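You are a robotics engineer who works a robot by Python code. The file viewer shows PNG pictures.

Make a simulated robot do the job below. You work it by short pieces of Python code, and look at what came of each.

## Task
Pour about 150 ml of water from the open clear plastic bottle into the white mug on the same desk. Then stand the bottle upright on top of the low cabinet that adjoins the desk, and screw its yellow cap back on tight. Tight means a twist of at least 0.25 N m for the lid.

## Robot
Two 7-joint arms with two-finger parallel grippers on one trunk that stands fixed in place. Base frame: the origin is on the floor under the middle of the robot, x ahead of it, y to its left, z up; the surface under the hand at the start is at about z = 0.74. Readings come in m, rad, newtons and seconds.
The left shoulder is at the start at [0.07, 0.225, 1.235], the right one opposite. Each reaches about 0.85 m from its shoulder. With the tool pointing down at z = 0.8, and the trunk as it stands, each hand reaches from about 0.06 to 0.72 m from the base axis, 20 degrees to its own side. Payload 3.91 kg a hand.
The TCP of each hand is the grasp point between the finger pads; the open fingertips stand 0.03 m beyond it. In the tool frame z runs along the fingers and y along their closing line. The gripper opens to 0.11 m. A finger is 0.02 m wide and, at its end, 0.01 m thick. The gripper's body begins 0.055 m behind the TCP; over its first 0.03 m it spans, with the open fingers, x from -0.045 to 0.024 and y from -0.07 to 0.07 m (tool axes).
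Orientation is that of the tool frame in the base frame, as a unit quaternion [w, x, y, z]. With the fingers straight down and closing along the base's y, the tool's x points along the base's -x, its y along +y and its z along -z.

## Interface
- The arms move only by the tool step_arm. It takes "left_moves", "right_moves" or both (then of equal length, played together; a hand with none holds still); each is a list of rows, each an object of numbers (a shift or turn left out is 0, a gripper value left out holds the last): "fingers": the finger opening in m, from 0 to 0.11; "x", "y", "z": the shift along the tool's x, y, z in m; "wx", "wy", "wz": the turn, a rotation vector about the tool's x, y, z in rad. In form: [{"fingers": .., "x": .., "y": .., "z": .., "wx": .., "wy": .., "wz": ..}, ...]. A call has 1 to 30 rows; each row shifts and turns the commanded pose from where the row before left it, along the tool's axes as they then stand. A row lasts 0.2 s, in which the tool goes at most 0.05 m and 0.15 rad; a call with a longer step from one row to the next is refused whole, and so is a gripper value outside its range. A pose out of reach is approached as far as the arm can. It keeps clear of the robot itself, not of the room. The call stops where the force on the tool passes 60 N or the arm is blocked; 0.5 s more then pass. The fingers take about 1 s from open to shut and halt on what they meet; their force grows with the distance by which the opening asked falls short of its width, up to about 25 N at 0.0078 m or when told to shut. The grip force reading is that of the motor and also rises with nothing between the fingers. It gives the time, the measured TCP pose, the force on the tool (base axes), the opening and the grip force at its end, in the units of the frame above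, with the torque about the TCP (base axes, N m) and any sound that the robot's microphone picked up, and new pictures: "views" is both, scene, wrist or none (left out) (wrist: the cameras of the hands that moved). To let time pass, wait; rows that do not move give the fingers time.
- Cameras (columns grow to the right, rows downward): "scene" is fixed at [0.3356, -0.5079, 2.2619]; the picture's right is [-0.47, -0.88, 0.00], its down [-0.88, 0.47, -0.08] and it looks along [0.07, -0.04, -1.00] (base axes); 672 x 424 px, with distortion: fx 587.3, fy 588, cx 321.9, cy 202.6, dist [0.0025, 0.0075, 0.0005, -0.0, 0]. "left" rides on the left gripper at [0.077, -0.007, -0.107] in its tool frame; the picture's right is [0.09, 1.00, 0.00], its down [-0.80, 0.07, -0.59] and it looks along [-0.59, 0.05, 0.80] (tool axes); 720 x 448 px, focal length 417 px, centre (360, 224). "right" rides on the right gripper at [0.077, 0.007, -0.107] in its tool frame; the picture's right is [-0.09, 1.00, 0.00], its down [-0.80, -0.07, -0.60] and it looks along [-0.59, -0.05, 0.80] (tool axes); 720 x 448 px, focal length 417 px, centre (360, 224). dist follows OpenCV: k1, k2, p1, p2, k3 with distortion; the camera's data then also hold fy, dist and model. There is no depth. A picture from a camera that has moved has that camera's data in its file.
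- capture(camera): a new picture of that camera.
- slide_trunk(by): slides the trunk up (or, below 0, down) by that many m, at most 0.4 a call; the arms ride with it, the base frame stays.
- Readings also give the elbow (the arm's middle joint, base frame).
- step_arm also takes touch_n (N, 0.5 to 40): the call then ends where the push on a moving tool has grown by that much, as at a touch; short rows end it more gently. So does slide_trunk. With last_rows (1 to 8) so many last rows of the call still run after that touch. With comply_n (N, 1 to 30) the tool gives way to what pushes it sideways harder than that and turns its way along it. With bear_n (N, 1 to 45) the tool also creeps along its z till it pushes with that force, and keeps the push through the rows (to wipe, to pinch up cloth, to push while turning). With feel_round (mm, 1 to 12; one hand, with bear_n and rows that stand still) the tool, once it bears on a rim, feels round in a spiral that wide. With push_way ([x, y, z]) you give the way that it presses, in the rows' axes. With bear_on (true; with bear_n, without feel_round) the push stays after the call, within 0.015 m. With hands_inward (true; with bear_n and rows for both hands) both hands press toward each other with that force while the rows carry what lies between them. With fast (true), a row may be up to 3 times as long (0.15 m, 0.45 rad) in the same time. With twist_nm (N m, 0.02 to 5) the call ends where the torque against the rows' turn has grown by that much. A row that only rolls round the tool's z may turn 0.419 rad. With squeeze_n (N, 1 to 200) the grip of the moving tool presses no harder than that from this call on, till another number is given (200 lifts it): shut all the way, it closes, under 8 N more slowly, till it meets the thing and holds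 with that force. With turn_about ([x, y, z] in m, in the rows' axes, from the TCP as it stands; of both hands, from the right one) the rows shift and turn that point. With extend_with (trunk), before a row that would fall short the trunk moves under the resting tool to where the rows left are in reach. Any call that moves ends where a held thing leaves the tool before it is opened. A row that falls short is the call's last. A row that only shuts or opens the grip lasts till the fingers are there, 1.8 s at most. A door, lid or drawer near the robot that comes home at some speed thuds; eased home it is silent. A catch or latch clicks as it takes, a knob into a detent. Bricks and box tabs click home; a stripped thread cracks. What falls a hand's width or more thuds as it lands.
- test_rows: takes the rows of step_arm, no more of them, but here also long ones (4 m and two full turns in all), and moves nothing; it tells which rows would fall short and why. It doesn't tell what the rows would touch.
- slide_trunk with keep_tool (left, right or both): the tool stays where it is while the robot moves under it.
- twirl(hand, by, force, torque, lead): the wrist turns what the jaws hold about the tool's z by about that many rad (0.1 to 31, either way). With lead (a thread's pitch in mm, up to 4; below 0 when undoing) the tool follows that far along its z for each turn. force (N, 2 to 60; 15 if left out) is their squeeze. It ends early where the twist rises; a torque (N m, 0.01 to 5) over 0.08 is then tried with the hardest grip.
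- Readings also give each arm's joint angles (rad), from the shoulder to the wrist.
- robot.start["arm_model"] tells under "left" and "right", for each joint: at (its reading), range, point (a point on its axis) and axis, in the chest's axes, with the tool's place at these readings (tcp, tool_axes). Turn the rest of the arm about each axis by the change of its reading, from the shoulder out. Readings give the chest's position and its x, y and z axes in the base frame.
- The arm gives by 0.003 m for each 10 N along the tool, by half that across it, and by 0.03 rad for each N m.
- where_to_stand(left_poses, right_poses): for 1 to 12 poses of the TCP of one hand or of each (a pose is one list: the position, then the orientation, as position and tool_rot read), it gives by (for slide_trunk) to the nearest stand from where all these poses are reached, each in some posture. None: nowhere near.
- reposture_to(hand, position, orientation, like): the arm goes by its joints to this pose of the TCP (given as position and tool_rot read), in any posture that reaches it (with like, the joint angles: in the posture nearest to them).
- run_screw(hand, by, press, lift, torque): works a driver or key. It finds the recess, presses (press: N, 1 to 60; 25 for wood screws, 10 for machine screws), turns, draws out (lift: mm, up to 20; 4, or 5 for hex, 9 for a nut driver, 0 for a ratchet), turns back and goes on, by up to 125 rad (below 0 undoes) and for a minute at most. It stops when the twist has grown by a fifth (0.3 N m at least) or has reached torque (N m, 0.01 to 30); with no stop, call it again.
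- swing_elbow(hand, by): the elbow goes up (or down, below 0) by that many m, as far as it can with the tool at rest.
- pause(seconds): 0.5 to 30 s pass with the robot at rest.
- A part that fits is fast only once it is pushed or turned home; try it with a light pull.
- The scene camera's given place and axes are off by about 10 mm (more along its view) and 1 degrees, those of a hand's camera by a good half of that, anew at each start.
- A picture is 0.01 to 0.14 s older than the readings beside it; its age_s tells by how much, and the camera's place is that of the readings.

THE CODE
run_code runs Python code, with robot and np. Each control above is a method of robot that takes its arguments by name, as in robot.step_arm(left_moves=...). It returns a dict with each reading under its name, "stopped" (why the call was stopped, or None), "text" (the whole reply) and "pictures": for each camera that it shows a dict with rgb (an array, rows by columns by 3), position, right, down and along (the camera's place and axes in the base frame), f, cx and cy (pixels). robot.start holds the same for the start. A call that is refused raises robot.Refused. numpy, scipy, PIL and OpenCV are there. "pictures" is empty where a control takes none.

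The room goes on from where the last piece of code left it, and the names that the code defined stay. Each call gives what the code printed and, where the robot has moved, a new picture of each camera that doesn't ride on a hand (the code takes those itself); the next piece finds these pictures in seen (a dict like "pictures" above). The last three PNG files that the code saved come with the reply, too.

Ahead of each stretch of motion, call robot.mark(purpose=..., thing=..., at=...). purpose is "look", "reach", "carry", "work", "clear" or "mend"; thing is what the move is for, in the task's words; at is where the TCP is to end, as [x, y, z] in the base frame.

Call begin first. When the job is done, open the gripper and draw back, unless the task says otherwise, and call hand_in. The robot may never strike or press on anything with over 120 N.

Request:
begin()

```text
The code runs in /workdir/runs/start0.
time: 0.0
left_position: [0.5164, -0.0178, 1.1223]
left_tool_rot: [0.0, 0.0, 1.0, -0.001]
left_force: [-0.3, -0.1, 0.4]
left_moment: [-0.02, 0.0, -0.04]
left_finger_gap: 0.11
left_grip_force: 0.1
left_joint angles: [2.52, -0.134, -2.478, 1.478, -0.545, 1.016, -2.993]
left_elbow: [0.2567, 0.1742, 1.4652]
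right_position: [0.4084, -0.4747, 1.1283]
right_tool_rot: [-0.001, 0.001, 1.0, 0.0]
right_force: [-0.5, -0.6, 0.3]
right_moment: [-0.02, 0.02, 0.01]
right_finger_gap: 0.1101
right_grip_force: 0.0
right_joint angles: [-0.086, 2.335, -0.056, 1.77, -1.216, 0.707, 1.915]
right_elbow: [0.107, -0.4416, 1.4392]
trunk travel left (down, up): [-0.73, 0.21]
chest position: [0.0041, -0.003, 1.2354]
chest axes: [[1.0, 0.0, -0.0036], [0.0, 1.0, 0.0022], [0.0036, -0.0022, 1.0]]
at 0 s; pictures: scene
```

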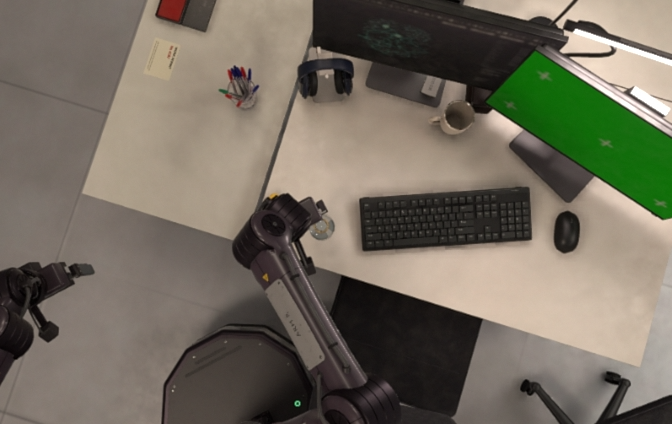

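```python
from PIL import Image
import json
print(robot.start.keys())
print(robot.start['arm_model'])
pics={}
for c in ['scene','left','right']:
    r=robot.capture(camera=c)
    p=r['pictures'][c]; pics[c]=p
    print(c,{k:v for k,v in p.items() if k!='rgb'})
    im=Image.fromarray(p['rgb']); im=im.resize((im.width*2,im.height*2),Image.LANCZOS); im.save(f'{c}0.png')
print(r.keys())
```

```text
dict_keys(['stopped', 'text', 'time', 'left_position', 'left_tool_rot', 'left_force', 'left_moment', 'left_finger_gap', 'left_grip_force', 'left_joint angles', 'left_elbow', 'right_position', 'right_tool_rot', 'right_force', 'right_moment', 'right_finger_gap', 'right_grip_force', 'right_joint angles', 'right_elbow', 'trunk travel left (down, up)', 'chest position', 'chest axes', 'pictures', 'arm_model'])
{'left': {'at': [2.52113, -0.13439, -2.47767, 1.47812, -0.54437, 1.01613, -2.99324], 'range': [[-1.15192, 2.96706], [-0.40143, 2.56563], [-2.56563, 2.56563], [0.03491, 2.51327], [-1.46608, 1.46608], [-2.00713, 2.00713], [-3.00197, 3.00197]], 'point': [[0.0655, 0.1577, 0.0001], [0.0655, 0.2277, -0.0001], [0.1171, 0.2158, 0.0727], [0.2494, 0.1758, 0.2321], [0.4436, -0.0028, 0.1225], [0.5069, -0.0124, 0.0834], [0.5072, -0.0126, 0.0284]], 'axis': [[0.0, -1.0, 0.0022], [-0.8157, 0.0013, 0.5785], [-0.5733, 0.1322, -0.8086], [0.5636, 0.7799, -0.2721], [-0.5158, 0.075, -0.8534], [0.148, 0.989, -0.0025], [-0.006, 0.0035, 1.0]], 'slides': [False, False, False, False, False, False, False], 'tcp': [0.508, -0.0131, -0.1066], 'tool_axes': [[-1.0, 0.0002, -0.006], [0.0002, 1.0, -0.0035], [0.006, -0.0035, -1.0]]}, 'right': {'at': [-0.08639, 2.3356, -0.05672, 1.77011, -1.21719, 0.70703, 1.91532], 'range': [[-1.15192, 2.96706], [-0.40143, 2.56563], [-2.56563, 2.56563], [0.03491, 2.51327], [-1.46608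, 1.46608], [-2.00713, 2.00713], [-3.00197, 3.00197]], 'point': [[0.0655, -0.1523, 0.0008], [0.0655, -0.2223, 0.0009], [0.0707, -0.2871, 0.0632], [0.1025, -0.4391, 0.2059], [0.3814, -0.4238, 0.1456], [0.3981, -0.4698, 0.0888], [0.3985, -0.47, 0.0338]], 'axis': [[0.0, -1.0, 0.0022], [-0.9966, 0.0002, 0.0827], [0.0572, -0.72, 0.6916], [0.116, 0.6929, 0.7117], [0.2525, -0.7135, 0.6535], [0.9414, 0.3374, 0.0046], [0.0061, -0.0033, -1.0]], 'slides': [False, False, False, False, False, False, False], 'tcp': [0.3993, -0.4705, -0.1012], 'tool_axes': [[-1.0, 0.0003, -0.0061], [0.0004, 1.0, -0.0033], [0.0061, -0.0033, -1.0]]}}
scene {'position': array([ 0.3356, -0.5079,  2.2619]), 'right': array([-0.4708, -0.8822,  0.    ]), 'down': array([-0.8797,  0.4694, -0.0763]), 'along': array([ 0.0674, -0.0359, -0.9971]), 'f': 587.3, 'cx': 321.9, 'cy': 202.6, 'fy': 588.0, 'dist': array([ 0.0025,  0.0075,  0.0005, -0.    ,  0.    ]), 'model': 'radial', 'age_s': 0.02}
left {'position': array([ 0.4407, -0.0254,  1.2312]), 'right': array([-8.690e-02,  9.962e-01,  8.000e-04]), 'down': array([0.8008, 0.0693, 0.5948]), 'along': array([ 0.5925,  0.0523, -0.8039]), 'f': 416.6, 'cx': 360.0, 'cy': 224.0, 'age_s': 0.033}
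right {'position': array([ 0.3289, -0.4674,  1.2347]), 'right': array([9.040e-02, 9.959e-01, 9.000e-04]), 'down': array([ 0.8017, -0.0734,  0.5932]), 'along': array([ 0.5909, -0.0529, -0.805 ]), 'f': 416.6, 'cx': 360.0, 'cy': 224.0, 'age_s': 0.049}
dict_keys(['stopped', 'text', 'taken', 'pictures'])
at 0 s; pictures: scene0.png, left0.png, right0.png
```

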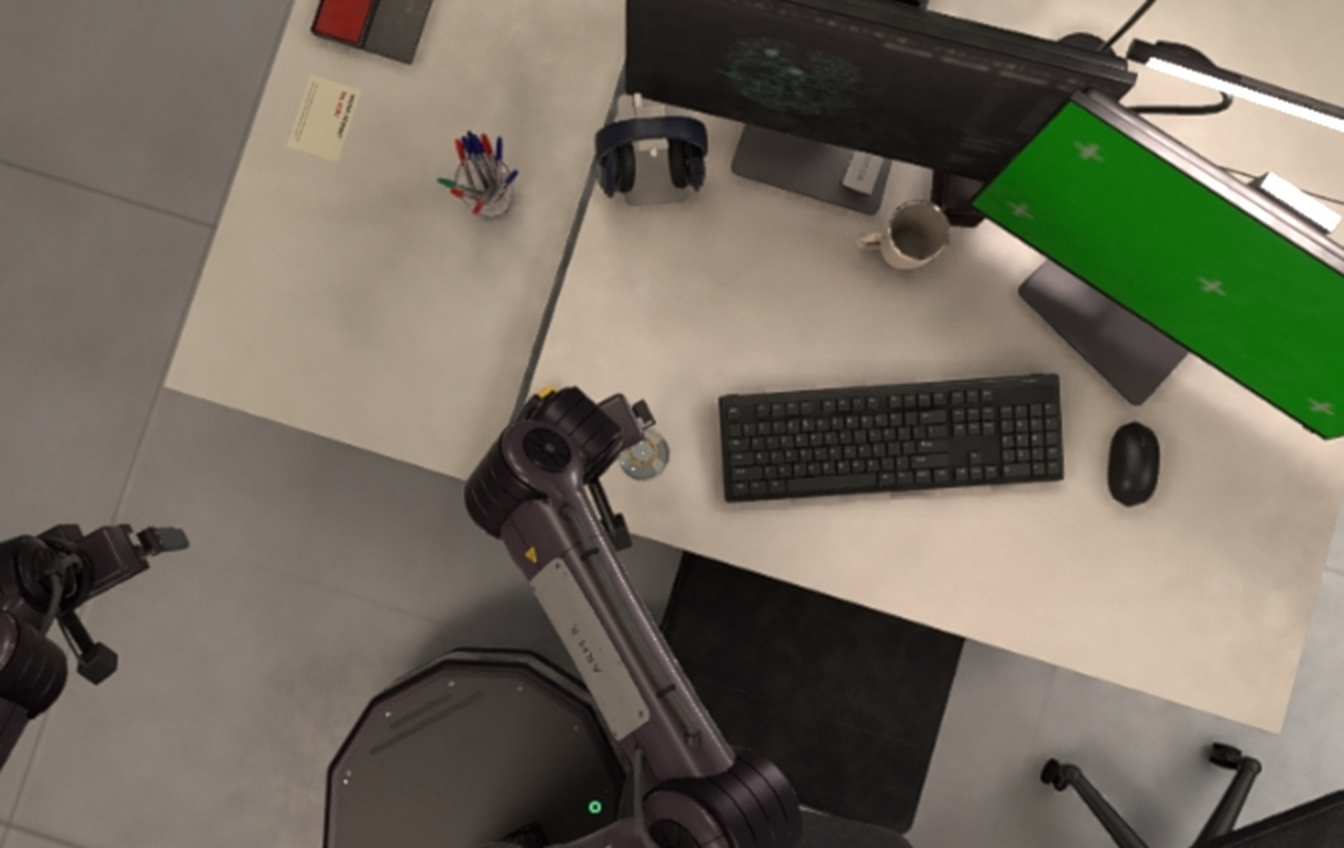

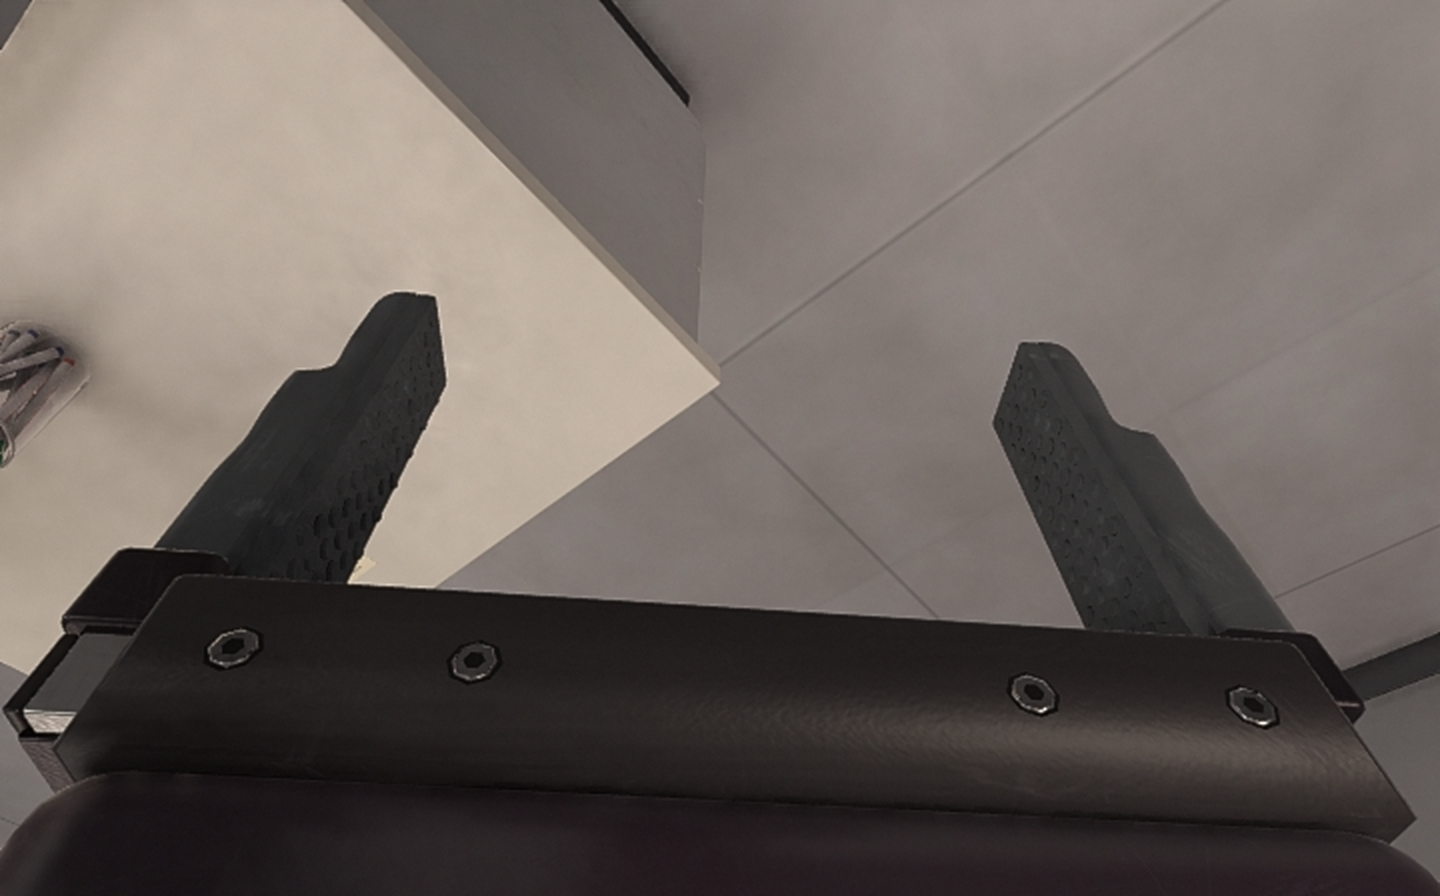

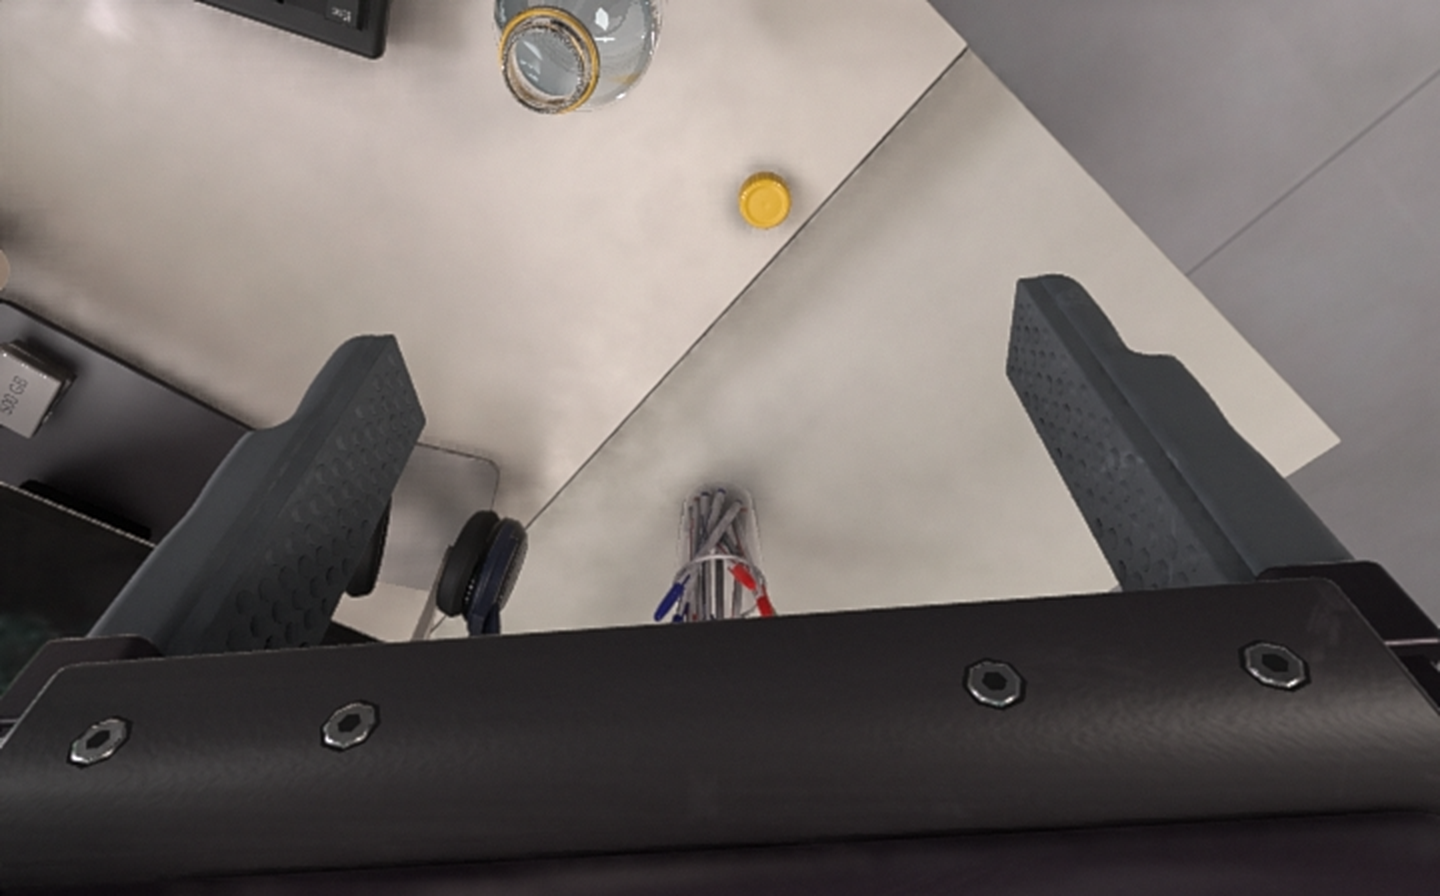

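```python
import cv2
from scipy.spatial.transform import Rotation as Rot
np.set_printoptions(precision=4,suppress=True)
def ray(p,u,v):
    if 'dist' in p:
        K=np.array([[p['f'],0,p['cx']],[0,p.get('fy',p['f']),p['cy']],[0,0,1]])
        x,y=cv2.undistortPoints(np.array([[[u,v]]],float),K,np.array(p['dist'],float))[0,0]
    else:
        x=(u-p['cx'])/p['f']; y=(v-p['cy'])/p['f']
    d=np.array(p['along'])+x*np.array(p['right'])+y*np.array(p['down'])
    return np.array(p['position']),d/np.linalg.norm(d)
def onz(p,u,v,z):
    o,d=ray(p,u,v); return o+d*(z-o[2])/d[2]
def proj(p,X):
    X=np.atleast_2d(X)-np.array(p['position'])
    x=X@p['right']/(X@p['along']); y=X@p['down']/(X@p['along'])
    if 'dist' in p:
        k1,k2,p1,p2,k3=p['dist']; r2=x*x+y*y; c=1+k1*r2+k2*r2*r2
        x,y=x*c+2*p1*x*y+p2*(r2+2*x*x), y*c+p1*(r2+2*y*y)+2*p2*x*y
    return np.c_[p['cx']+p['f']*x,p['cy']+p.get('fy',p['f'])*y].squeeze()
def tri(*rays):
    A=np.zeros((3,3));b=np.zeros(3)
    for o,d in rays:
        M=np.eye(3)-np.outer(d,d);A+=M;b+=M@o
    X=np.linalg.solve(A,b)
    return X,[round(float(np.linalg.norm(np.cross(X-o,d))),4) for o,d in rays]
def crop(p,box,s,name):
    im=Image.fromarray(p['rgb'] if isinstance(p,dict) else p).crop(box); im=im.resize((im.width*s,im.height*s),Image.BICUBIC); im.save(name)
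S,L,R=pics['scene'],pics['left'],pics['right']
h=lambda a:(a[0]/2-.25,a[1]/2-.25)
print('cab corner',tri(ray(S,*h((165,386))),ray(L,*h((720,383))),ray(R,*h((1340,441)))))
print('cab corner LR',tri(ray(L,*h((720,383))),ray(R,*h((1340,441)))))
print('mouth',tri(ray(S,*h((644,453))),ray(R,*h((548,62)))))
print('kbd',tri(ray(S,*h((720,396))),ray(R,*h((385,57)))))
print('cap',onz(R,*h((765,200)),0.75),onz(S,*h((546,393)),.75))
print('mug',onz(S,*h((918,232)),.835),onz(S,*h((910,240)),.74))
for n,u in dict(desk1=(520,410),desk2=(1280,732),desk3=(690,548),cabf=(465,481),head=(650,150),pen=(492,200)).items(): print(n,onz(S,*h(u),.74))
crop(S,(250,170,370,270),9,'a.png');crop(S,(400,60,540,170),8,'b.png');crop(R,(220,0,420,130),6,'c.png')
```

```text
cab corner (array([ 0.7735, -0.0007,  0.685 ]), [0.0072, 0.0078, 0.0025])
cab corner LR (array([0.7797, 0.0052, 0.6798]), [0.0037, 0.0037])
mouth (array([ 0.3798, -0.5283,  0.9497]), [0.0025, 0.0025])
kbd (array([ 0.4048, -0.6528,  0.758 ]), [0.0025, 0.0025])
cap [ 0.5049 -0.4565  0.75  ] [ 0.5121 -0.458   0.75  ]
mug [ 0.4625 -0.9577  0.835 ] [ 0.4666 -0.9732  0.74  ]
desk1 [ 0.5096 -0.4176  0.74  ]
desk2 [-0.3074 -1.0795  0.74  ]
desk3 [ 0.2489 -0.5282  0.74  ]
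cabf [ 0.4616 -0.3123  0.74  ]
head [ 0.7336 -0.7287  0.74  ]
pen [ 0.7724 -0.5135  0.74  ]
at 0 s; pictures: a.png, b.png, c.png
```

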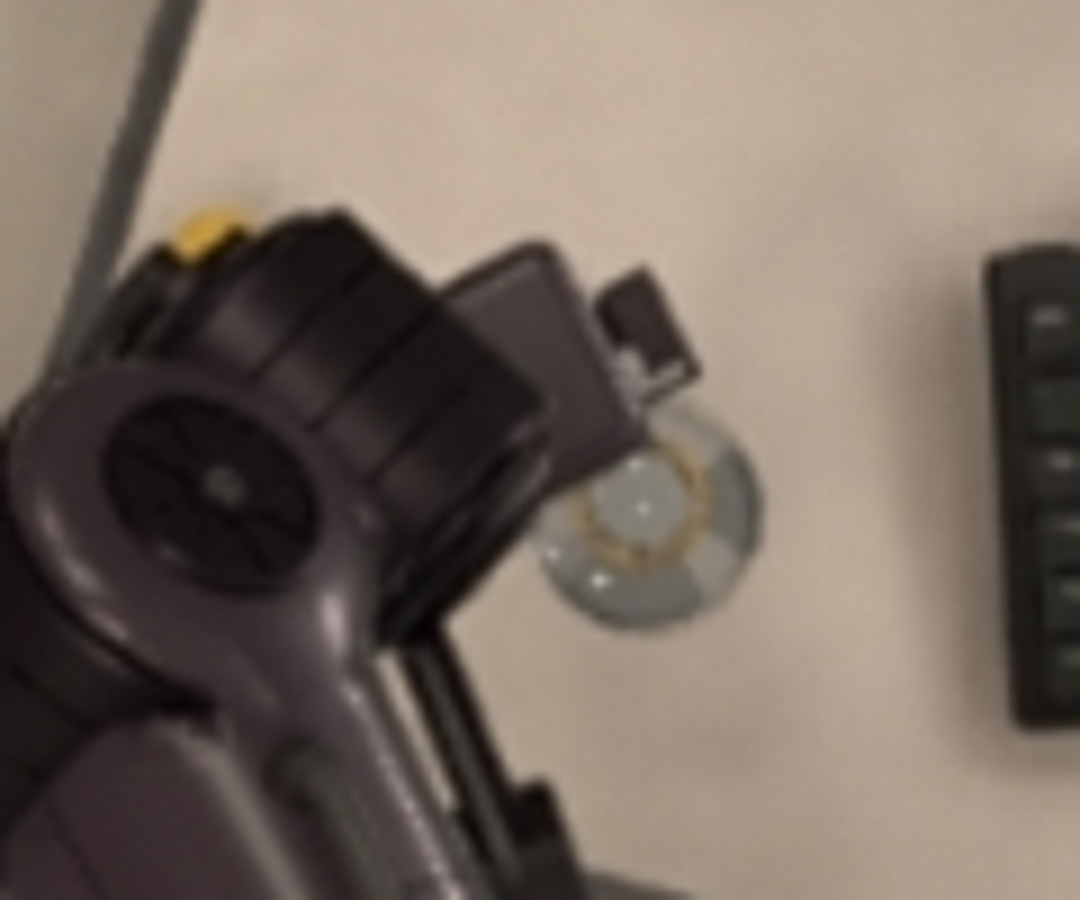

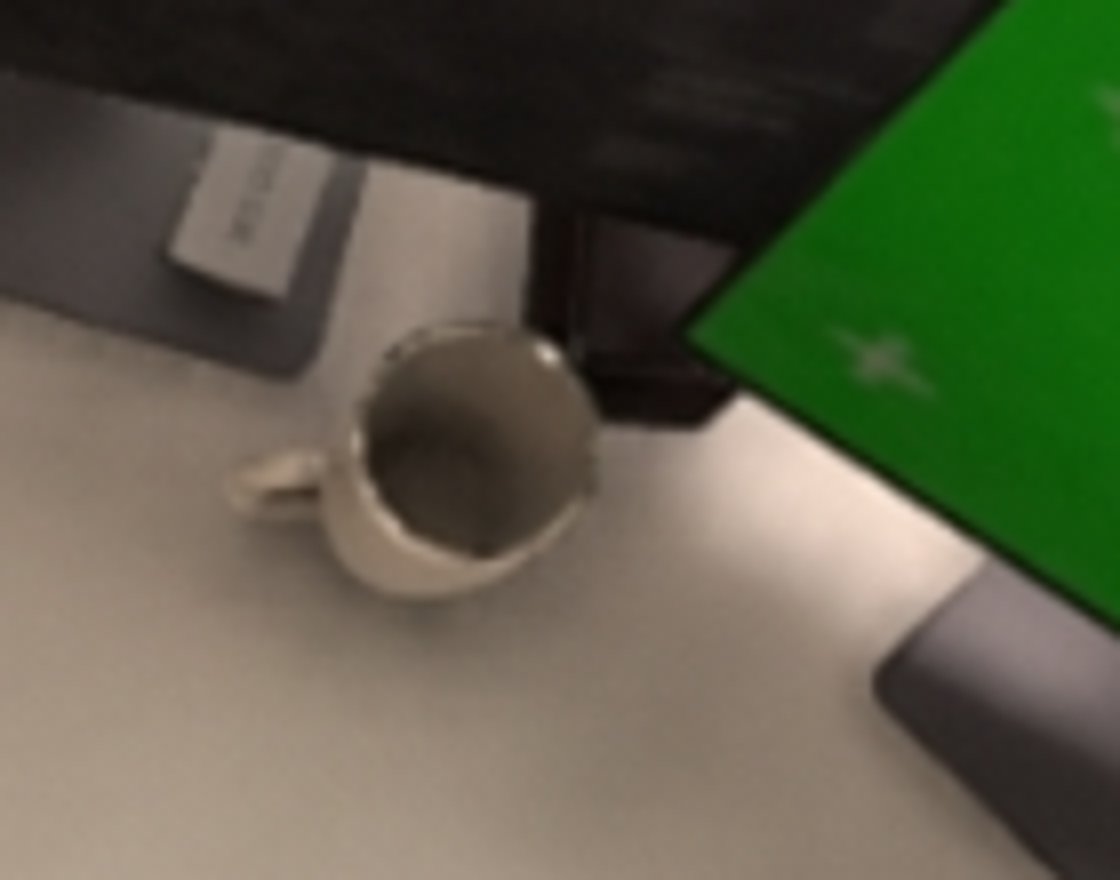

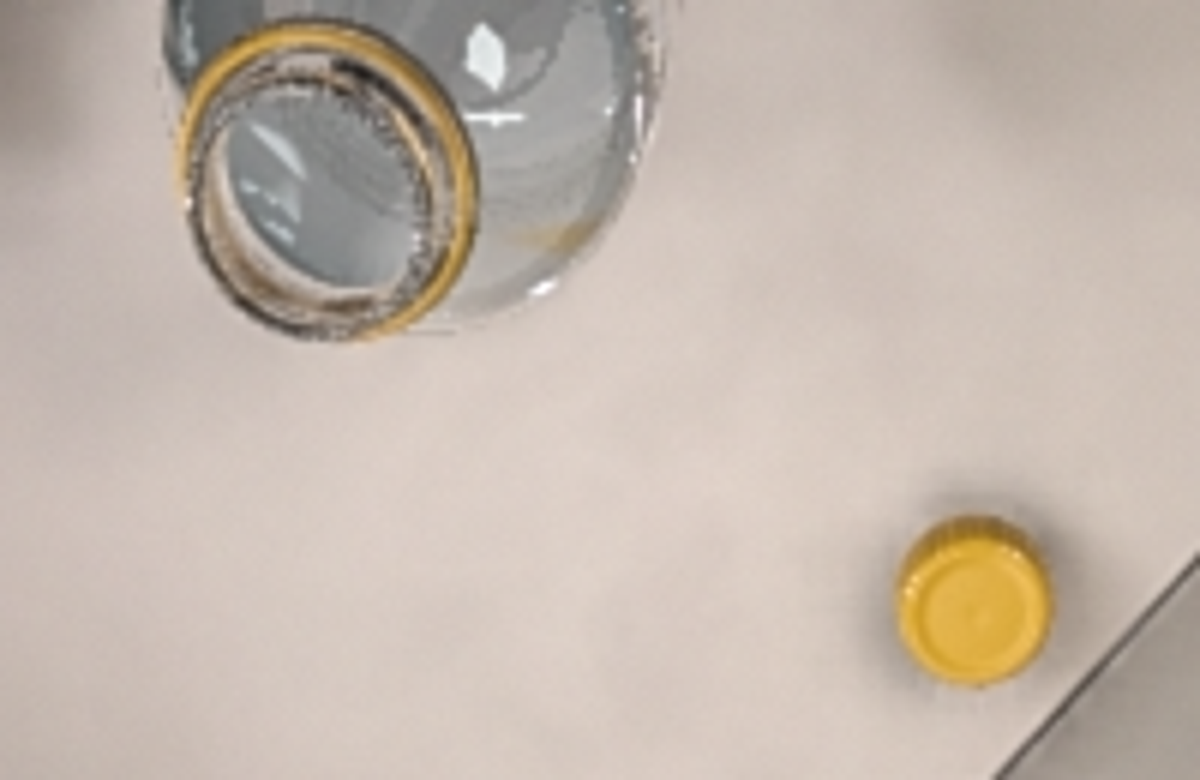

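```python
from scipy.optimize import least_squares
AM=robot.start['arm_model']
def fk(side,q,chest=(0.0041,-0.003,1.2354),full=False):
    m=AM[side]; Rr=np.eye(3); t=np.zeros(3); pts=[]
    for i in range(7):
        a=np.array(m['axis'][i]);a/=np.linalg.norm(a);p=np.array(m['point'][i])
        pts.append(Rr@p+t)
        Ri=Rot.from_rotvec(a*(q[i]-m['at'][i])).as_matrix()
        t=t+Rr@(p-Ri@p);Rr=Rr@Ri
    P=Rr@np.array(m['tcp'])+t+chest; M=Rr@np.array(m['tool_axes']).T
    return (P,M,np.array(pts)+chest) if full else (P,M)
def ik(side,P,M,q0,chest,w=0.02):
    rg=np.array(AM[side]['range']); q0=np.clip(q0,rg[:,0]+.06,rg[:,1]-.06)
    def f(q):
        p,m=fk(side,q,chest); return np.r_[(p-P)*10,Rot.from_matrix(m@M.T).as_rotvec()*2,w*(q-q0)]
    s=least_squares(f,q0,bounds=(rg[:,0]+.05,rg[:,1]-.05)); return s.x,np.linalg.norm(s.fun[:3])/10,np.linalg.norm(s.fun[3:6])/2
def q2m(q): return Rot.from_quat([q[1],q[2],q[3],q[0]]).as_matrix()
def m2q(M): q=Rot.from_matrix(M).as_quat(); return [q[3],q[0],q[1],q[2]]
def side_M(yaw,pitch=0,roll=0):
    y,p=np.radians([yaw,pitch]); z=np.array([np.cos(y)*np.cos(p),np.sin(y)*np.cos(p),-np.sin(p)]); x=np.array([np.cos(y)*np.sin(p),np.sin(y)*np.sin(p),np.cos(p)])
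    return np.c_[x,np.cross(z,x),z]@Rot.from_euler('z',roll,degrees=True).as_matrix()
def topmap(p,z,name,x0=-0.1,x1=1.0,y0=-1.3,y1=0.1,s=900):
    from PIL import ImageDraw
    ys=np.arange(y1,y0,-1/s);xs=np.arange(x1,x0,-1/s)
    Y,X=np.meshgrid(ys,xs);uv=proj(p,np.c_[X.ravel(),Y.ravel(),np.full(X.size,z)]).astype(np.float32)
    im=Image.fromarray(cv2.remap(p['rgb'],uv[:,0].reshape(X.shape),uv[:,1].reshape(X.shape),cv2.INTER_CUBIC));d=ImageDraw.Draw(im)
    for x in np.arange(x0,x1,.1): d.line([(0,(x1-x)*s),(im.width,(x1-x)*s)],fill=(0,120,255));d.text((2,(x1-x)*s),f'{x:.1f}',fill='red')
    for y in np.arange(y0,y1,.1): d.line([((y1-y)*s,0),((y1-y)*s,im.height)],fill=(0,120,255));d.text(((y1-y)*s,2),f'{y:.1f}',fill='red')
    im.save(name)
topmap(S,.74,'a.png')
for z in (.82,.86,.9): print(z,onz(S,*h((972,203)),z),onz(S,*h((1330,438)),z),onz(S,*h((627,92)),z),onz(S,*h((985,183)),z))
for z in (1.15,1.2,1.25): print(z,onz(S,*h((1072,97)),z))
q0=np.array(robot.start['right_joint angles'])
ch=np.array([0.004,-0.003,1.035])
for yaw in (-20,-35,-50,-65):
  for roll in (0,180):
    best=None
    for j7 in (-1.5,1.5):
        qq=np.array([0,1.2,0,2.0,0,0,j7])
        r=ik('right',np.array([.38,-.528,.84]),side_M(yaw,0,roll),qq,ch)
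        if best is None or r[1]+r[2]<best[1]+best[2]: best=r
    print(yaw,roll,best[0],round(best[1],4),round(best[2],3),fk('right',best[0],ch,True)[2][3])
```

```text
0.82 [ 0.4642 -1.0397  0.82  ] [ 0.0023 -1.2831  0.82  ] [ 0.7918 -0.7266  0.82  ] [ 0.4786 -1.0664  0.82  ]
0.86 [ 0.4606 -1.0249  0.86  ] [ 0.0116 -1.2616  0.86  ] [ 0.7792 -0.7205  0.86  ] [ 0.4747 -1.0509  0.86  ]
0.9 [ 0.457  -1.0102  0.9   ] [ 0.0208 -1.2401  0.9   ] [ 0.7665 -0.7145  0.9   ] [ 0.4707 -1.0354  0.9   ]
1.15 [ 0.4801 -1.0543  1.15  ]
1.2 [ 0.4736 -1.0297  1.2   ]
1.25 [ 0.4671 -1.0052  1.25  ]
-20 0 [-1.0576  0.5188  0.6786  2.2115  0.2577 -0.0473 -2.2857] 0.0 0.0 [-0.1439 -0.3852  0.8971]
-20 180 [-1.0411  0.5011  0.683   2.2123  0.2346 -0.0455  0.8452] 0.0 0.0 [-0.144  -0.3808  0.8922]
-35 0 [-0.9482  0.5562  0.4549  2.2662  0.6054 -0.3182 -2.498 ] 0.0 0.0 [-0.1227 -0.3915  0.8751]
-35 180 [-0.9349  0.5346  0.4599  2.2675  0.584  -0.3136  0.6327] 0.0 0.0 [-0.1233 -0.3861  0.8705]
-50 0 [-0.6819  0.5688  0.1769  2.2444  1.0279 -0.4784 -2.8521] 0.0 0.0 [-0.0726 -0.3903  0.8286]
-50 180 [-0.4633 -0.039   0.4458  2.2802  0.4723 -0.3186  0.0217] 0.0 0.0 [-0.0475 -0.2228  0.7589]
-65 0 [-0.2462 -0.1305  0.3173  2.2045  0.8201 -0.2221  2.8485] 0.0 0.0 [ 0.0163 -0.1931  0.7417]
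-65 180 [-0.2548 -0.1038  0.3006  2.2023  0.8469 -0.2305 -0.2821] 0.0 0.0 [ 0.0137 -0.2007  0.7415]
at 0 s; pictures: a.png
```

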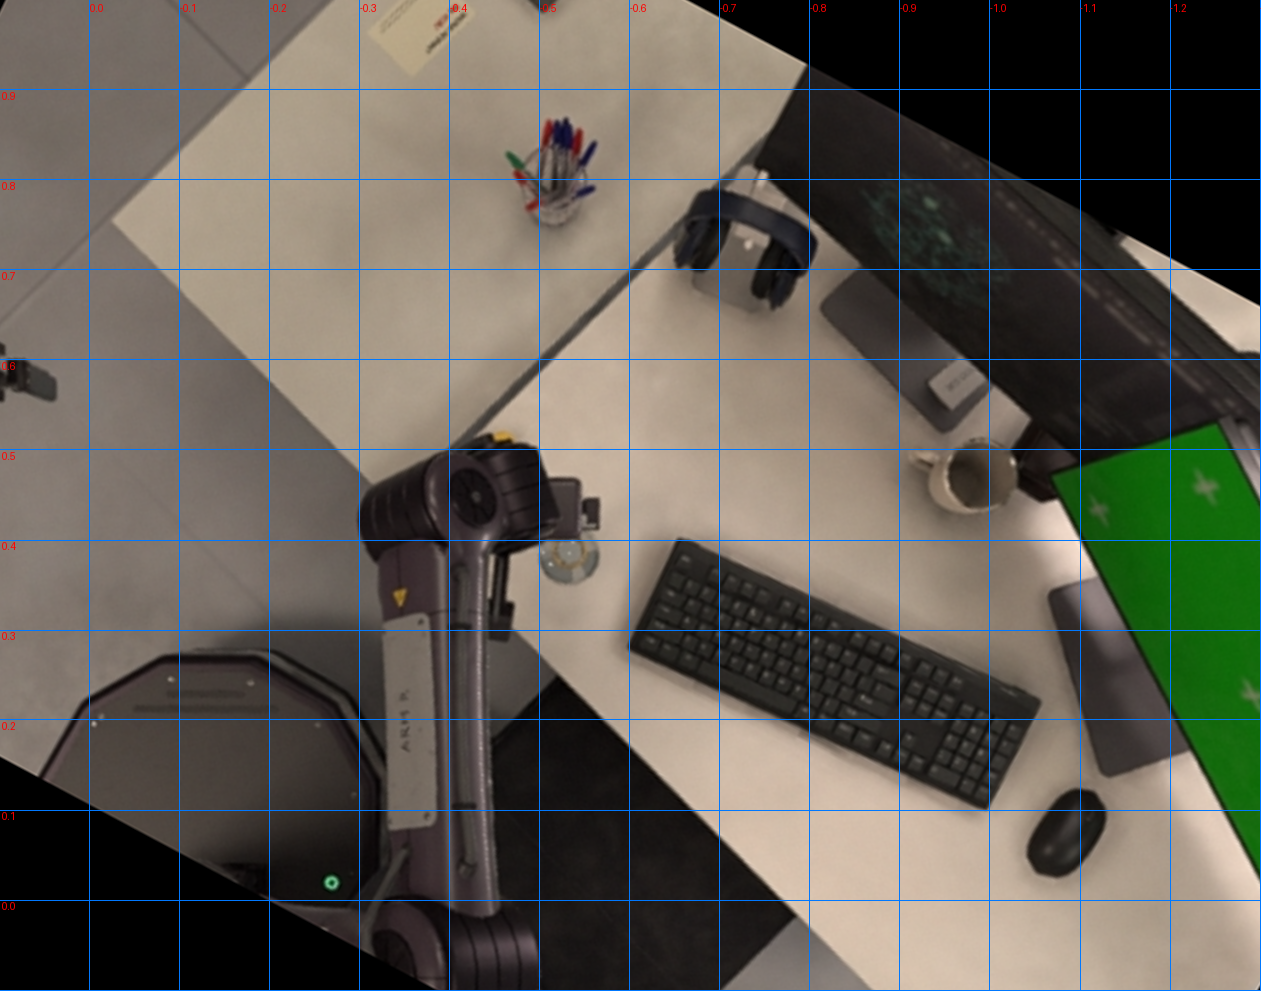

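```python
def pose(P,M): return [float(x) for x in list(P)+m2q(M)]
def down_M(yaw): return side_M(yaw,90,180)
MUG=np.array([.4625,-.9577,.835])
def pour_pose(yaw,pitch,roll,Lm=.12,off=.006):
    M0=side_M(yaw,pitch,180); a=M0.T@np.array([0,0,1.]); mouth=np.array([0,0,off])+a*Lm
    M=side_M(yaw,pitch,180+roll); aw=M@a; d=aw*[1,1,0]; d/=np.linalg.norm(d)
    P=MUG+[0,0,.04]-d*.014-M@mouth
    return P,M,np.degrees(np.arccos(aw[2])),np.degrees(np.arctan2(d[1],d[0]))
for pitch in (0,10,15):
  for yaw,sg in ((-95,-1),(-105,-1),(-30,1)):
    ps=[pour_pose(yaw,pitch,sg*r) for r in (60,75,95)]
    w=robot.where_to_stand(right_poses=[pose(p[0],p[1]) for p in ps])
    print(pitch,yaw,ps[-1][0],ps[-1][2:],w['text'])
for i in range(3):
    r=robot.pause(seconds=2); print(r['right_force'],r['right_moment'],r['left_force'])
print(r['text'])
```

```text
0 -95 [ 0.33   -0.9401  0.8855] (np.float64(95.0), np.float64(-5.000000000000003)) by: -0.4
0 -105 [ 0.3351 -0.9173  0.8855] (np.float64(95.0), np.float64(-15.000000000000002)) by: -0.4
0 -30 [ 0.5241 -0.839   0.8855] (np.float64(95.0), np.float64(-119.99999999999999)) by: -0.4
10 -95 [ 0.3299 -0.9652  0.8826] (np.float64(93.1169370839404), np.float64(5.730521262753344)) by: -0.3
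10 -105 [ 0.3306 -0.942   0.8826] (np.float64(93.1169370839404), np.float64(-4.269478737246655)) by: -0.3
10 -30 [ 0.5447 -0.8533  0.8826] (np.float64(93.11693708394041), np.float64(-130.73052126275334)) by: -0.3
15 -95 [ 0.3314 -0.977   0.8783] (np.float64(90.82108332288678), np.float64(10.772408431859674)) by: None
15 -105 [ 0.33   -0.9539  0.8783] (np.float64(90.82108332288678), np.float64(0.7724084318596707)) by: None
15 -30 [ 0.5535 -0.8613  0.8783] (np.float64(90.82108332288679), np.float64(-135.7724084318597)) by: None
[0.0, -0.4, 0.4] [0.03, 0.01, 0.0] [-0.2, 0.7, -0.6]
[1.0, 0.1, 0.9] [-0.03, -0.01, 0.01] [0.1, -0.1, 0.1]
[-0.6, -0.3, 1.1] [0.01, 0.0, 0.01] [-0.3, 0.6, -0.2]
time: 6.0
left_position: [0.516, -0.0181, 1.1226]
left_tool_rot: [0.0, 0.0, 1.0, 0.0]
left_force: [-0.3, 0.6, -0.2]
left_mean force: [0.09, 0.01, 0.1]
left_moment: [-0.02, 0.03, 0.0]
left_finger_gap: 0.11
left_grip_force: 0.0
left_joint angles: [2.522, -0.136, -2.477, 1.478, -0.545, 1.018, -2.993]
left_elbow: [0.2546, 0.1706, 1.4647]
right_position: [0.408, -0.475, 1.1283]
right_tool_rot: [-0.001, 0.001, 1.0, 0.0]
right_force: [-0.6, -0.3, 1.1]
right_mean force: [-0.13, -0.07, 0.06]
right_moment: [0.01, 0.0, 0.01]
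right_finger_gap: 0.1101
right_grip_force: 0.1
right_joint angles: [-0.086, 2.335, -0.058, 1.77, -1.218, 0.709, 1.913]
right_elbow: [0.107, -0.4416, 1.4392]
trunk travel left (down, up): [-0.73, 0.21]
chest position: [0.0041, -0.003, 1.2354]
chest axes: [[1.0, 0.0, -0.0036], [0.0, 1.0, 0.0022], [0.0036, -0.0022, 1.0]]
at 6 s; pictures: scene
```

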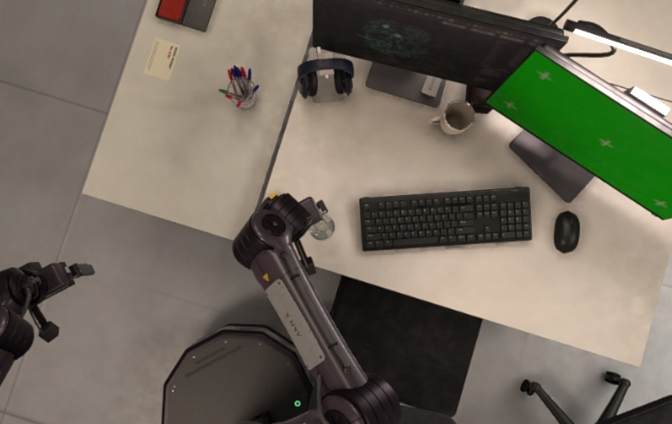

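```python
def best_ik(side,P,M,ch,seeds):
    out=[ik(side,P,M,np.array(s,float),ch,w=.005) for s in seeds]
    return min(out,key=lambda r:r[1]+r[2]*.2)
seeds=[[.3,1.9,0,.8,0,0,0],[1.2,1.3,-1,.8,0,0,0],[1.5,1.,0,.8,0,0,-1.5]]
for dz in (-.2,-.3,-.4):
  ch=np.array([.004,-.003,1.2354+dz])
  for pitch in (0,8):
    for yaw,sg in ((-80,-1),(-95,-1),(-30,1)):
        P,M,_,_=pour_pose(yaw,pitch,sg*85,Lm=.125,off=.008)
        q,e,er=best_ik('right',P,M,ch,seeds)
        pts=fk('right',q,ch,True)[2]
        print(dz,pitch,yaw,q.round(2),round(e,4),round(er,3),'elb',pts[3],'d',round(np.linalg.norm(P-M[:,2]*.19-pts[1]),3))
q=np.array([0,1.57,0,.035,0,0,0]);pts=fk('right',q,ch,True)[2];print(pts,np.linalg.norm(pts[5]-pts[1]))
for e in (.2,.3,.4,.6,.8):
    q[3]=e;pts=fk('right',q,ch,True)[2];print(e,np.linalg.norm(pts[5]-pts[1]))
```

```text
-0.2 0 -80 [-0.13  1.3  -0.06  0.73  0.35 -0.54  0.05] 0.0 0.0 elb [ 0.0792 -0.5143  0.954 ] d 0.628
-0.2 0 -95 [ 0.01  1.33 -0.27  0.85  0.37 -0.97  0.07] 0.0 0.0 elb [ 0.0895 -0.5156  0.9607] d 0.614
-0.2 0 -30 [ 0.49  0.74  0.99  0.78 -0.63 -0.1   1.46] 0.0 0.0 elb [ 0.1796 -0.4402  0.8572] d 0.615
-0.2 8 -80 [ 0.09  1.33 -0.15  0.62  0.12 -0.48  0.05] 0.0 0.0 elb [ 0.0959 -0.5159  0.9636] d 0.64
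-0.2 8 -95 [ 0.08  1.33 -0.18  0.79  0.14 -0.9   0.1 ] 0.0 0.0 elb [ 0.0952 -0.5161  0.9642] d 0.624
-0.2 8 -30 [ 0.62  0.8   0.95  0.67 -0.61 -0.27  1.41] 0.0 0.0 elb [ 0.1944 -0.4512  0.882 ] d 0.625
-0.3 0 -80 [ 1.01  1.69 -1.4   0.93  0.05 -0.65  0.44] 0.0 0.0 elb [ 0.058  -0.5255  0.9482] d 0.608
-0.3 0 -95 [ 1.02  1.65 -1.3   1.03 -0.09 -1.04  0.44] 0.0 0.0 elb [ 0.0696 -0.5259  0.9431] d 0.594
-0.3 0 -30 [ 0.59  0.78  0.97  0.94 -0.66 -0.32  1.56] 0.0 0.0 elb [ 0.1924 -0.4474  0.7751] d 0.594
-0.3 8 -80 [ 1.03  1.62 -1.24  0.79 -0.14 -0.53  0.37] 0.0 0.0 elb [ 0.0758 -0.5259  0.9408] d 0.625
-0.3 8 -95 [ 1.06  1.6  -1.18  0.91 -0.28 -0.94  0.43] 0.0 0.0 elb [ 0.082  -0.5257  0.9387] d 0.609
-0.3 8 -30 [ 0.75  0.81  0.93  0.82 -0.64 -0.51  1.46] 0.0 0.0 elb [ 0.2116 -0.4546  0.8035] d 0.609
-0.4 0 -80 [ 1.16  1.73 -1.17  0.96 -0.08 -0.63  0.16] 0.0 0.0 elb [ 0.0449 -0.5243  0.8561] d 0.604
-0.4 0 -95 [ 1.16  1.68 -1.12  1.06 -0.09 -1.04  0.13] 0.0 0.0 elb [ 0.0591 -0.5254  0.8509] d 0.59
-0.4 0 -30 [ 0.81  0.84  0.89  0.96 -0.69 -0.53  1.57] 0.0 0.0 elb [ 0.2149 -0.4601  0.7175] d 0.591
-0.4 8 -80 [ 1.22  1.62 -0.98  0.77 -0.24 -0.58 -0.01] 0.0 0.0 elb [ 0.0761 -0.5257  0.8464] d 0.625
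-0.4 8 -95 [ 1.22  1.6  -1.    0.91 -0.25 -0.99  0.07] 0.0 0.0 elb [ 0.0806 -0.5256  0.8445] d 0.609
-0.4 8 -30 [ 1.08  0.8   0.93  0.84 -0.55 -0.79  1.25] 0.0 0.0 elb [ 0.2501 -0.451   0.7536] d 0.61
[[ 0.0695 -0.1553  0.8362]
 [ 0.0695 -0.2253  0.8363]
 [ 0.0695 -0.3153  0.8365]
 [ 0.0895 -0.5253  0.8368]
 [ 0.0794 -0.8109  0.8372]
 [ 0.0821 -0.8858  0.8372]
 [ 0.084  -0.9408  0.8374]] 0.6606152636196306
0.2 0.6607383680820224
0.3 0.6586423271504788
0.4 0.6549137634583964
0.6 0.6426014603615906
0.8 0.6239277824744381
at 6 s; pictures: none, as the robot has not moved
```

```python
from scipy.spatial.transform import Slerp, RotationSpline
from scipy.interpolate import CubicSpline, PchipInterpolator
st=dict(r)
def upd(r):
    st.update({k:v for k,v in r.items() if k.startswith(('left_','right_','chest','time','trunk'))}); return r
def cur(side): return np.array(st[side+'_position'],float),q2m(st[side+'_tool_rot'])
def rows_from(poses,P0,M0,fingers=None):
    rows=[]
    for i,(P,M) in enumerate(poses):
        d=M0.T@(P-P0); w=Rot.from_matrix(M0.T@M).as_rotvec()
        row=dict(x=float(d[0]),y=float(d[1]),z=float(d[2]),wx=float(w[0]),wy=float(w[1]),wz=float(w[2]))
        if fingers is not None and i==0: row['fingers']=float(fingers)
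        rows.append(row);P0,M0=P,M
    return rows
def path(start,wps,v=.03,w=.12,n=None,ease=.25):
    pts=[start]+list(wps)
    seg=[max(np.linalg.norm(b[0]-a[0])/v,Rot.from_matrix(a[1].T@b[1]).magnitude()/w,1e-3) for a,b in zip(pts,pts[1:])]
    T=np.r_[0,np.cumsum(seg)]
    ps=PchipInterpolator(T,np.array([p[0] for p in pts])); rr=Rot.from_matrix([p[1] for p in pts])
    rs=RotationSpline(T,rr) if len(pts)>2 else Slerp(T,rr)
    if n is None: n=max(2,int(np.ceil(T[-1]/(1-ease))))
    u=(np.arange(n)+.5)/n; vel=np.minimum(1,np.minimum(u,1-u)/ease) if ease>0 else np.ones(n)
    t=np.minimum(np.cumsum(vel)/vel.sum()*T[-1],T[-1])
    return [(ps(x),rs(x).as_matrix()) for x in t]
def show(r,side):
    print('t',r['time'],'stopped',r['stopped'],{k[len(side)+1:]:v for k,v in r.items() if k.startswith(side+'_')},'chest',r.get('chest position'))
    for l in r['text'].split('\n'):
        if not l.startswith(('left_','right_','time','trunk travel','chest')): print('  >',l)
def go(side,wps,fingers=None,v=.03,w=.12,n=None,ease=.25,**kw):
    s=cur(side); rows=rows_from(path(s,wps,v,w,n,ease),*s,fingers)
    r=upd(robot.step_arm(**{side+'_moves':rows},**kw)); show(r,side); return r
def test(side,wps,dz=0):
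    s=cur(side); rows=rows_from([(np.array(P)+[0,0,dz],M) for P,M in wps],*s)
    return robot.test_rows(**{side+'_moves':rows})['text']
B=np.array([.379,-.528,0])
for yaw in (-10,-20,-30):
    Mg=side_M(yaw,6,180); zh=Mg[:,2]*[1,1,0]
    mid=(np.array([.33,-.50,1.12-.26]),side_M(-32,52,180))
    pre=(B-zh*.09+[0,0,.85],Mg); gr=(B-zh*.006+[0,0,.835],Mg)
    lift=(gr[0]+[0,0,.07],Mg)
    pp=[pour_pose(-92,6,-a,Lm=.12)[:2] for a in (55,75,92)]
    print(yaw,test('right',[mid,pre,gr,lift,(np.array([.35,-.75,.90]),side_M(-70,6,170))]+pp,dz=.26))
    pp=[pour_pose(-30,6,a,Lm=.12)[:2] for a in (55,75,92)]
    print(yaw,'R',test('right',[mid,pre,gr,lift]+pp,dz=.26))
```

```text
-10 right hand would fall short: row 2, 3, 4, 5 (row 2: joint 2, 4 at its end (1 is at the shoulder); short by 0.026 m and 0.524 rad; another posture of the arm reaches the last pose; with extend_with the robot looks for a place from which the rows are in reach)
-10 R right hand would fall short: row 2, 3, 4, 5, 6, 7 (row 2: joint 2, 4 at its end (1 is at the shoulder); short by 0.026 m and 0.524 rad; another posture of the arm reaches the last pose; with extend_with the robot looks for a place from which the rows are in reach)
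-20 right hand would fall short: row 2, 3, 4 (row 2: joint 4 at its end (1 is at the shoulder); short by 0.027 m and 0.611 rad; another posture of the arm reaches the last pose; with extend_with the robot looks for a place from which the rows are in reach)
-20 R right hand would fall short: row 2, 3, 4 (row 2: joint 4 at its end (1 is at the shoulder); short by 0.027 m and 0.611 rad; another posture of the arm reaches the last pose; with extend_with the robot looks for a place from which the rows are in reach)
-30 right hand would fall short: row 2, 3, 4 (row 2: joint 4 at its end (1 is at the shoulder); short by 0.029 m and 0.663 rad; another posture of the arm reaches the last pose; with extend_with the robot looks for a place from which the rows are in reach)
-30 R right hand would fall short: row 2, 3, 4, 5 (row 2: joint 4 at its end (1 is at the shoulder); short by 0.029 m and 0.663 rad; another posture of the arm reaches the last pose; with extend_with the robot looks for a place from which the rows are in reach)
at 6 s; pictures: scene
```

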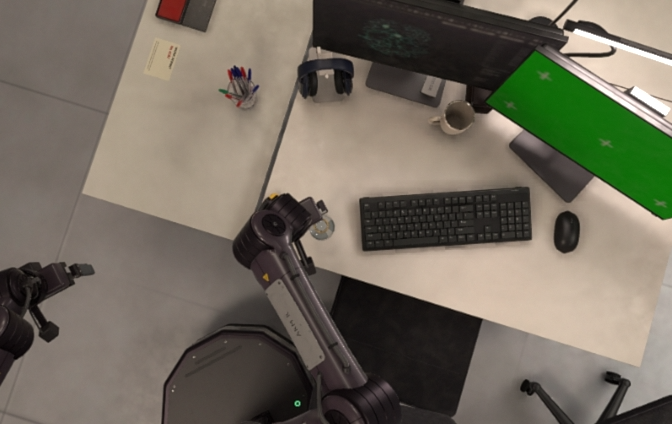

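```python
for dz in (0,.08,.15):
  for yaw in (0,-15,-30,-45):
    Mg=side_M(yaw,6,180); zh=Mg[:,2]*[1,1,0]
    mid=(np.array([.31,-.48,1.02]),side_M(-32,52,180))
    pre=(B-zh*.09+[0,0,.85],Mg); gr=(B-zh*.006+[0,0,.835],Mg)
    lift=(gr[0]+[0,0,.07],Mg)
    print(dz,yaw,test('right',[mid,pre,gr,lift],dz=dz)[:170])
```

```text
0 0 right hand would fall short: row 2, 3 (row 2: joint 3, 5 at its end (1 is at the shoulder); short by 0.026 m and 0.14 rad; another posture of the arm reaches the last pos
0 -15 right hand would fall short: row 2, 3 (row 2: joint 3, 5 at its end (1 is at the shoulder); short by 0.035 m and 0.175 rad; another posture of the arm reaches the last po
0 -30 right hand would fall short: row 2, 3, 4 (row 2: joint 3, 5 at its end (1 is at the shoulder); short by 0.051 m and 0.244 rad; another posture of the arm reaches the last
0 -45 right hand would fall short: row 2, 3, 4 (row 2: joint 3, 5 at its end (1 is at the shoulder); short by 0.07 m and 0.349 rad; another posture of the arm reaches the last 
0.08 0 right hand would fall short: row 2 (row 2: joint 2, 4 at its end (1 is at the shoulder); short by 0.135 m and 0.75 rad; another posture of the arm reaches the last pose; 
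0.08 -15 right hand would fall short: row 2, 3 (row 2: joint 4, 5 at its end (1 is at the shoulder); short by 0.161 m and 0.803 rad; another posture of the arm reaches the last po
0.08 -30 right hand would fall short: row 2, 3, 4 (row 2: joint 4, 5 at its end (1 is at the shoulder); short by 0.163 m and 0.75 rad; another posture of the arm reaches the last 
0.08 -45 right hand would fall short: row 2, 3, 4 (row 2: joint 4 at its end (1 is at the shoulder); short by 0.168 m and 0.82 rad; another posture of the arm reaches the last pos
0.15 0 right hand would fall short: row 2, 3, 4 (row 2: joint 2, 4 at its end (1 is at the shoulder); short by 0.118 m and 0.646 rad; another posture of the arm reaches the last
0.15 -15 right hand would fall short: row 2, 3 (row 2: joint 4, 5 at its end (1 is at the shoulder); short by 0.15 m and 0.733 rad; another posture of the arm reaches the last pos
0.15 -30 right hand would fall short: row 2, 3, 4 (row 2: joint 4 at its end (1 is at the shoulder); short by 0.155 m and 0.733 rad; another posture of the arm reaches the last po
0.15 -45 right hand would fall short: row 2, 3, 4 (row 2: joint 4 at its end (1 is at the shoulder); short by 0.156 m and 0.768 rad; another posture of the arm reaches the last po
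at 6 s; pictures: scene
```

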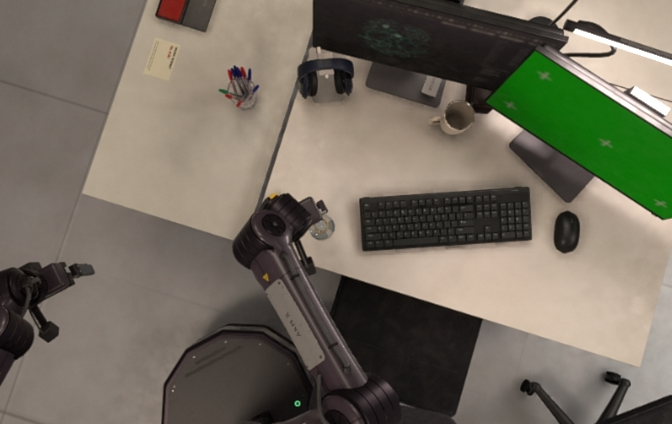

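```python
import time,re
t0=time.time()
def short(t): 
    return t[:120].replace('right hand would fall short: ','').replace('left hand would fall short: ','').replace('(1 is at the shoulder)','')
for dz in (0,.15,.27):
  for yaw in (40,25,10,-5,-80,-100):
    Mg=side_M(yaw,8,180); zh=Mg[:,2]*[1,1,0]
    pre=(B-zh*.08+[0,0,.85],Mg); gr=(B-zh*.006+[0,0,.835],Mg)
    lift=(gr[0]+[0,0,.07],Mg)
    print(dz,yaw,short(test('right',[pre,gr,lift],dz=dz)))
print(time.time()-t0)
rg=np.array(AM['right']['range'])
rng=np.random.default_rng(0)
for dz in (.15,.27):
  ch=np.array([.004,-.003,1.2354-dz])
  for yaw in (20,5,-10,-25):
    Mg=side_M(yaw,8,180); zh=Mg[:,2]*[1,1,0]
    P=B-zh*.08+[0,0,.85]
    out=[]
    for k in range(14):
        q,e,er=ik('right',P,Mg,rng.uniform(rg[:,0],rg[:,1]),ch,w=.003)
        if e<.002 and er<.01: out.append((min((q-rg[:,0]).min(),(rg[:,1]-q).min()),q))
    out.sort(key=lambda a:-a[0])
    for m,q in out[:2]: print(dz,yaw,round(m,2),q.round(2),fk('right',q,ch,True)[2][3])
```

```text
0 40 row 1 (row 1: joint 5 at its end ; short by 0.043 m and 0.209 rad; an
0 25 row 1 (row 1: joint 3, 5 at its end ; short by 0.028 m and 0.14 rad; 
0 10 row 1 (row 1: joint 3, 5 at its end ; short by 0.018 m and 0.087 rad;
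0 -5 row 1 (row 1: joint 5 at its end ; short by 0.017 m and 0.087 rad; an
0 -80 row 1, 2, 3 (row 1: joint 5, 7 at its end ; short by 0.14 m and 0.942
0 -100 row 1, 2, 3 (row 1: joint 5, 7 at its end ; short by 0.163 m and 1.23
0.15 40 every row is in reach
0.15 25 every row is in reach
0.15 10 every row is in reach
0.15 -5 every row is in reach
0.15 -80 row 1, 2, 3 (row 1: joint 5, 7 at its end ; short by 0.069 m and 0.94
0.15 -100 row 1, 2, 3 (row 1: joint 5, 7 at its end ; short by 0.076 m and 1.22
0.27 40 every row is in reach
0.27 25 every row is in reach
0.27 10 row 1, 2 (row 1: joint 2 at its end ; short by 0.025 m and 0.279 rad;
0.27 -5 row 1, 2, 3 (row 1: joint 2 at its end ; short by 0.031 m and 0.367 r
0.27 -80 row 1, 2, 3 (row 1: joint 5, 7 at its end ; short by 0.026 m and 0.92
0.27 -100 row 1, 2, 3 (row 1: joint 5, 7 at its end ; short by 0.02 m and 1.187
2.568286180496216
0.15 20 0.12 [-1.03  0.59  1.09  1.73 -0.76  0.81  0.65] [-0.131  -0.407   0.9553]
0.15 20 0.11 [ 1.83  2.45 -2.14  1.77 -0.25  0.89  0.92] [-0.1408 -0.4294  1.0195]
0.15 5 0.27 [ 1.27  2.27 -2.29  1.98  0.71  0.5   1.33] [-0.109  -0.4637  1.1272]
0.15 5 0.19 [-0.49  0.17  1.36  1.91 -1.28  0.28  0.48] [-0.064  -0.2948  0.826 ]
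0.15 -10 0.29 [-0.86  0.04  1.06  2.2  -0.6   0.2   0.67] [-0.1504 -0.2542  0.8832]
0.15 -10 0.26 [ 0.8   2.04 -2.22  2.15  1.21  0.02  1.32] [-0.0263 -0.4999  1.1626]
0.15 -25 0.05 [ 1.19  2.04 -2.52  2.31  1.23 -0.26  1.05] [-0.0538 -0.4976  1.1183]
0.15 -25 0.05 [ 0.86  1.9  -2.31  2.3   1.42 -0.33  1.09] [-0.0026 -0.5138  1.1309]
0.27 20 0.13 [-0.68  0.58  1.48  1.82 -1.33  0.59  0.73] [-0.0792 -0.4074  0.7789]
0.27 20 0.05 [-1.1   0.59  1.42  1.9  -0.82  0.79  0.93] [-0.1406 -0.4098  0.8558]
0.27 5 0.37 [-0.76  0.34  1.47  2.14 -1.04  0.39  0.95] [-0.1192 -0.3445  0.7648]
0.27 5 0.26 [-0.61  0.33  1.51  2.12 -1.21  0.33  0.9 ] [-0.0875 -0.343   0.7385]
0.27 -10 0.11 [-0.92  0.16  1.37  2.41 -0.69  0.13  1.08] [-0.1606 -0.2932  0.785 ]
0.27 -10 0.1 [-0.99  0.17  1.35  2.41 -0.62  0.14  1.1 ] [-0.1714 -0.2971  0.8013]
at 6 s; pictures: scene
```

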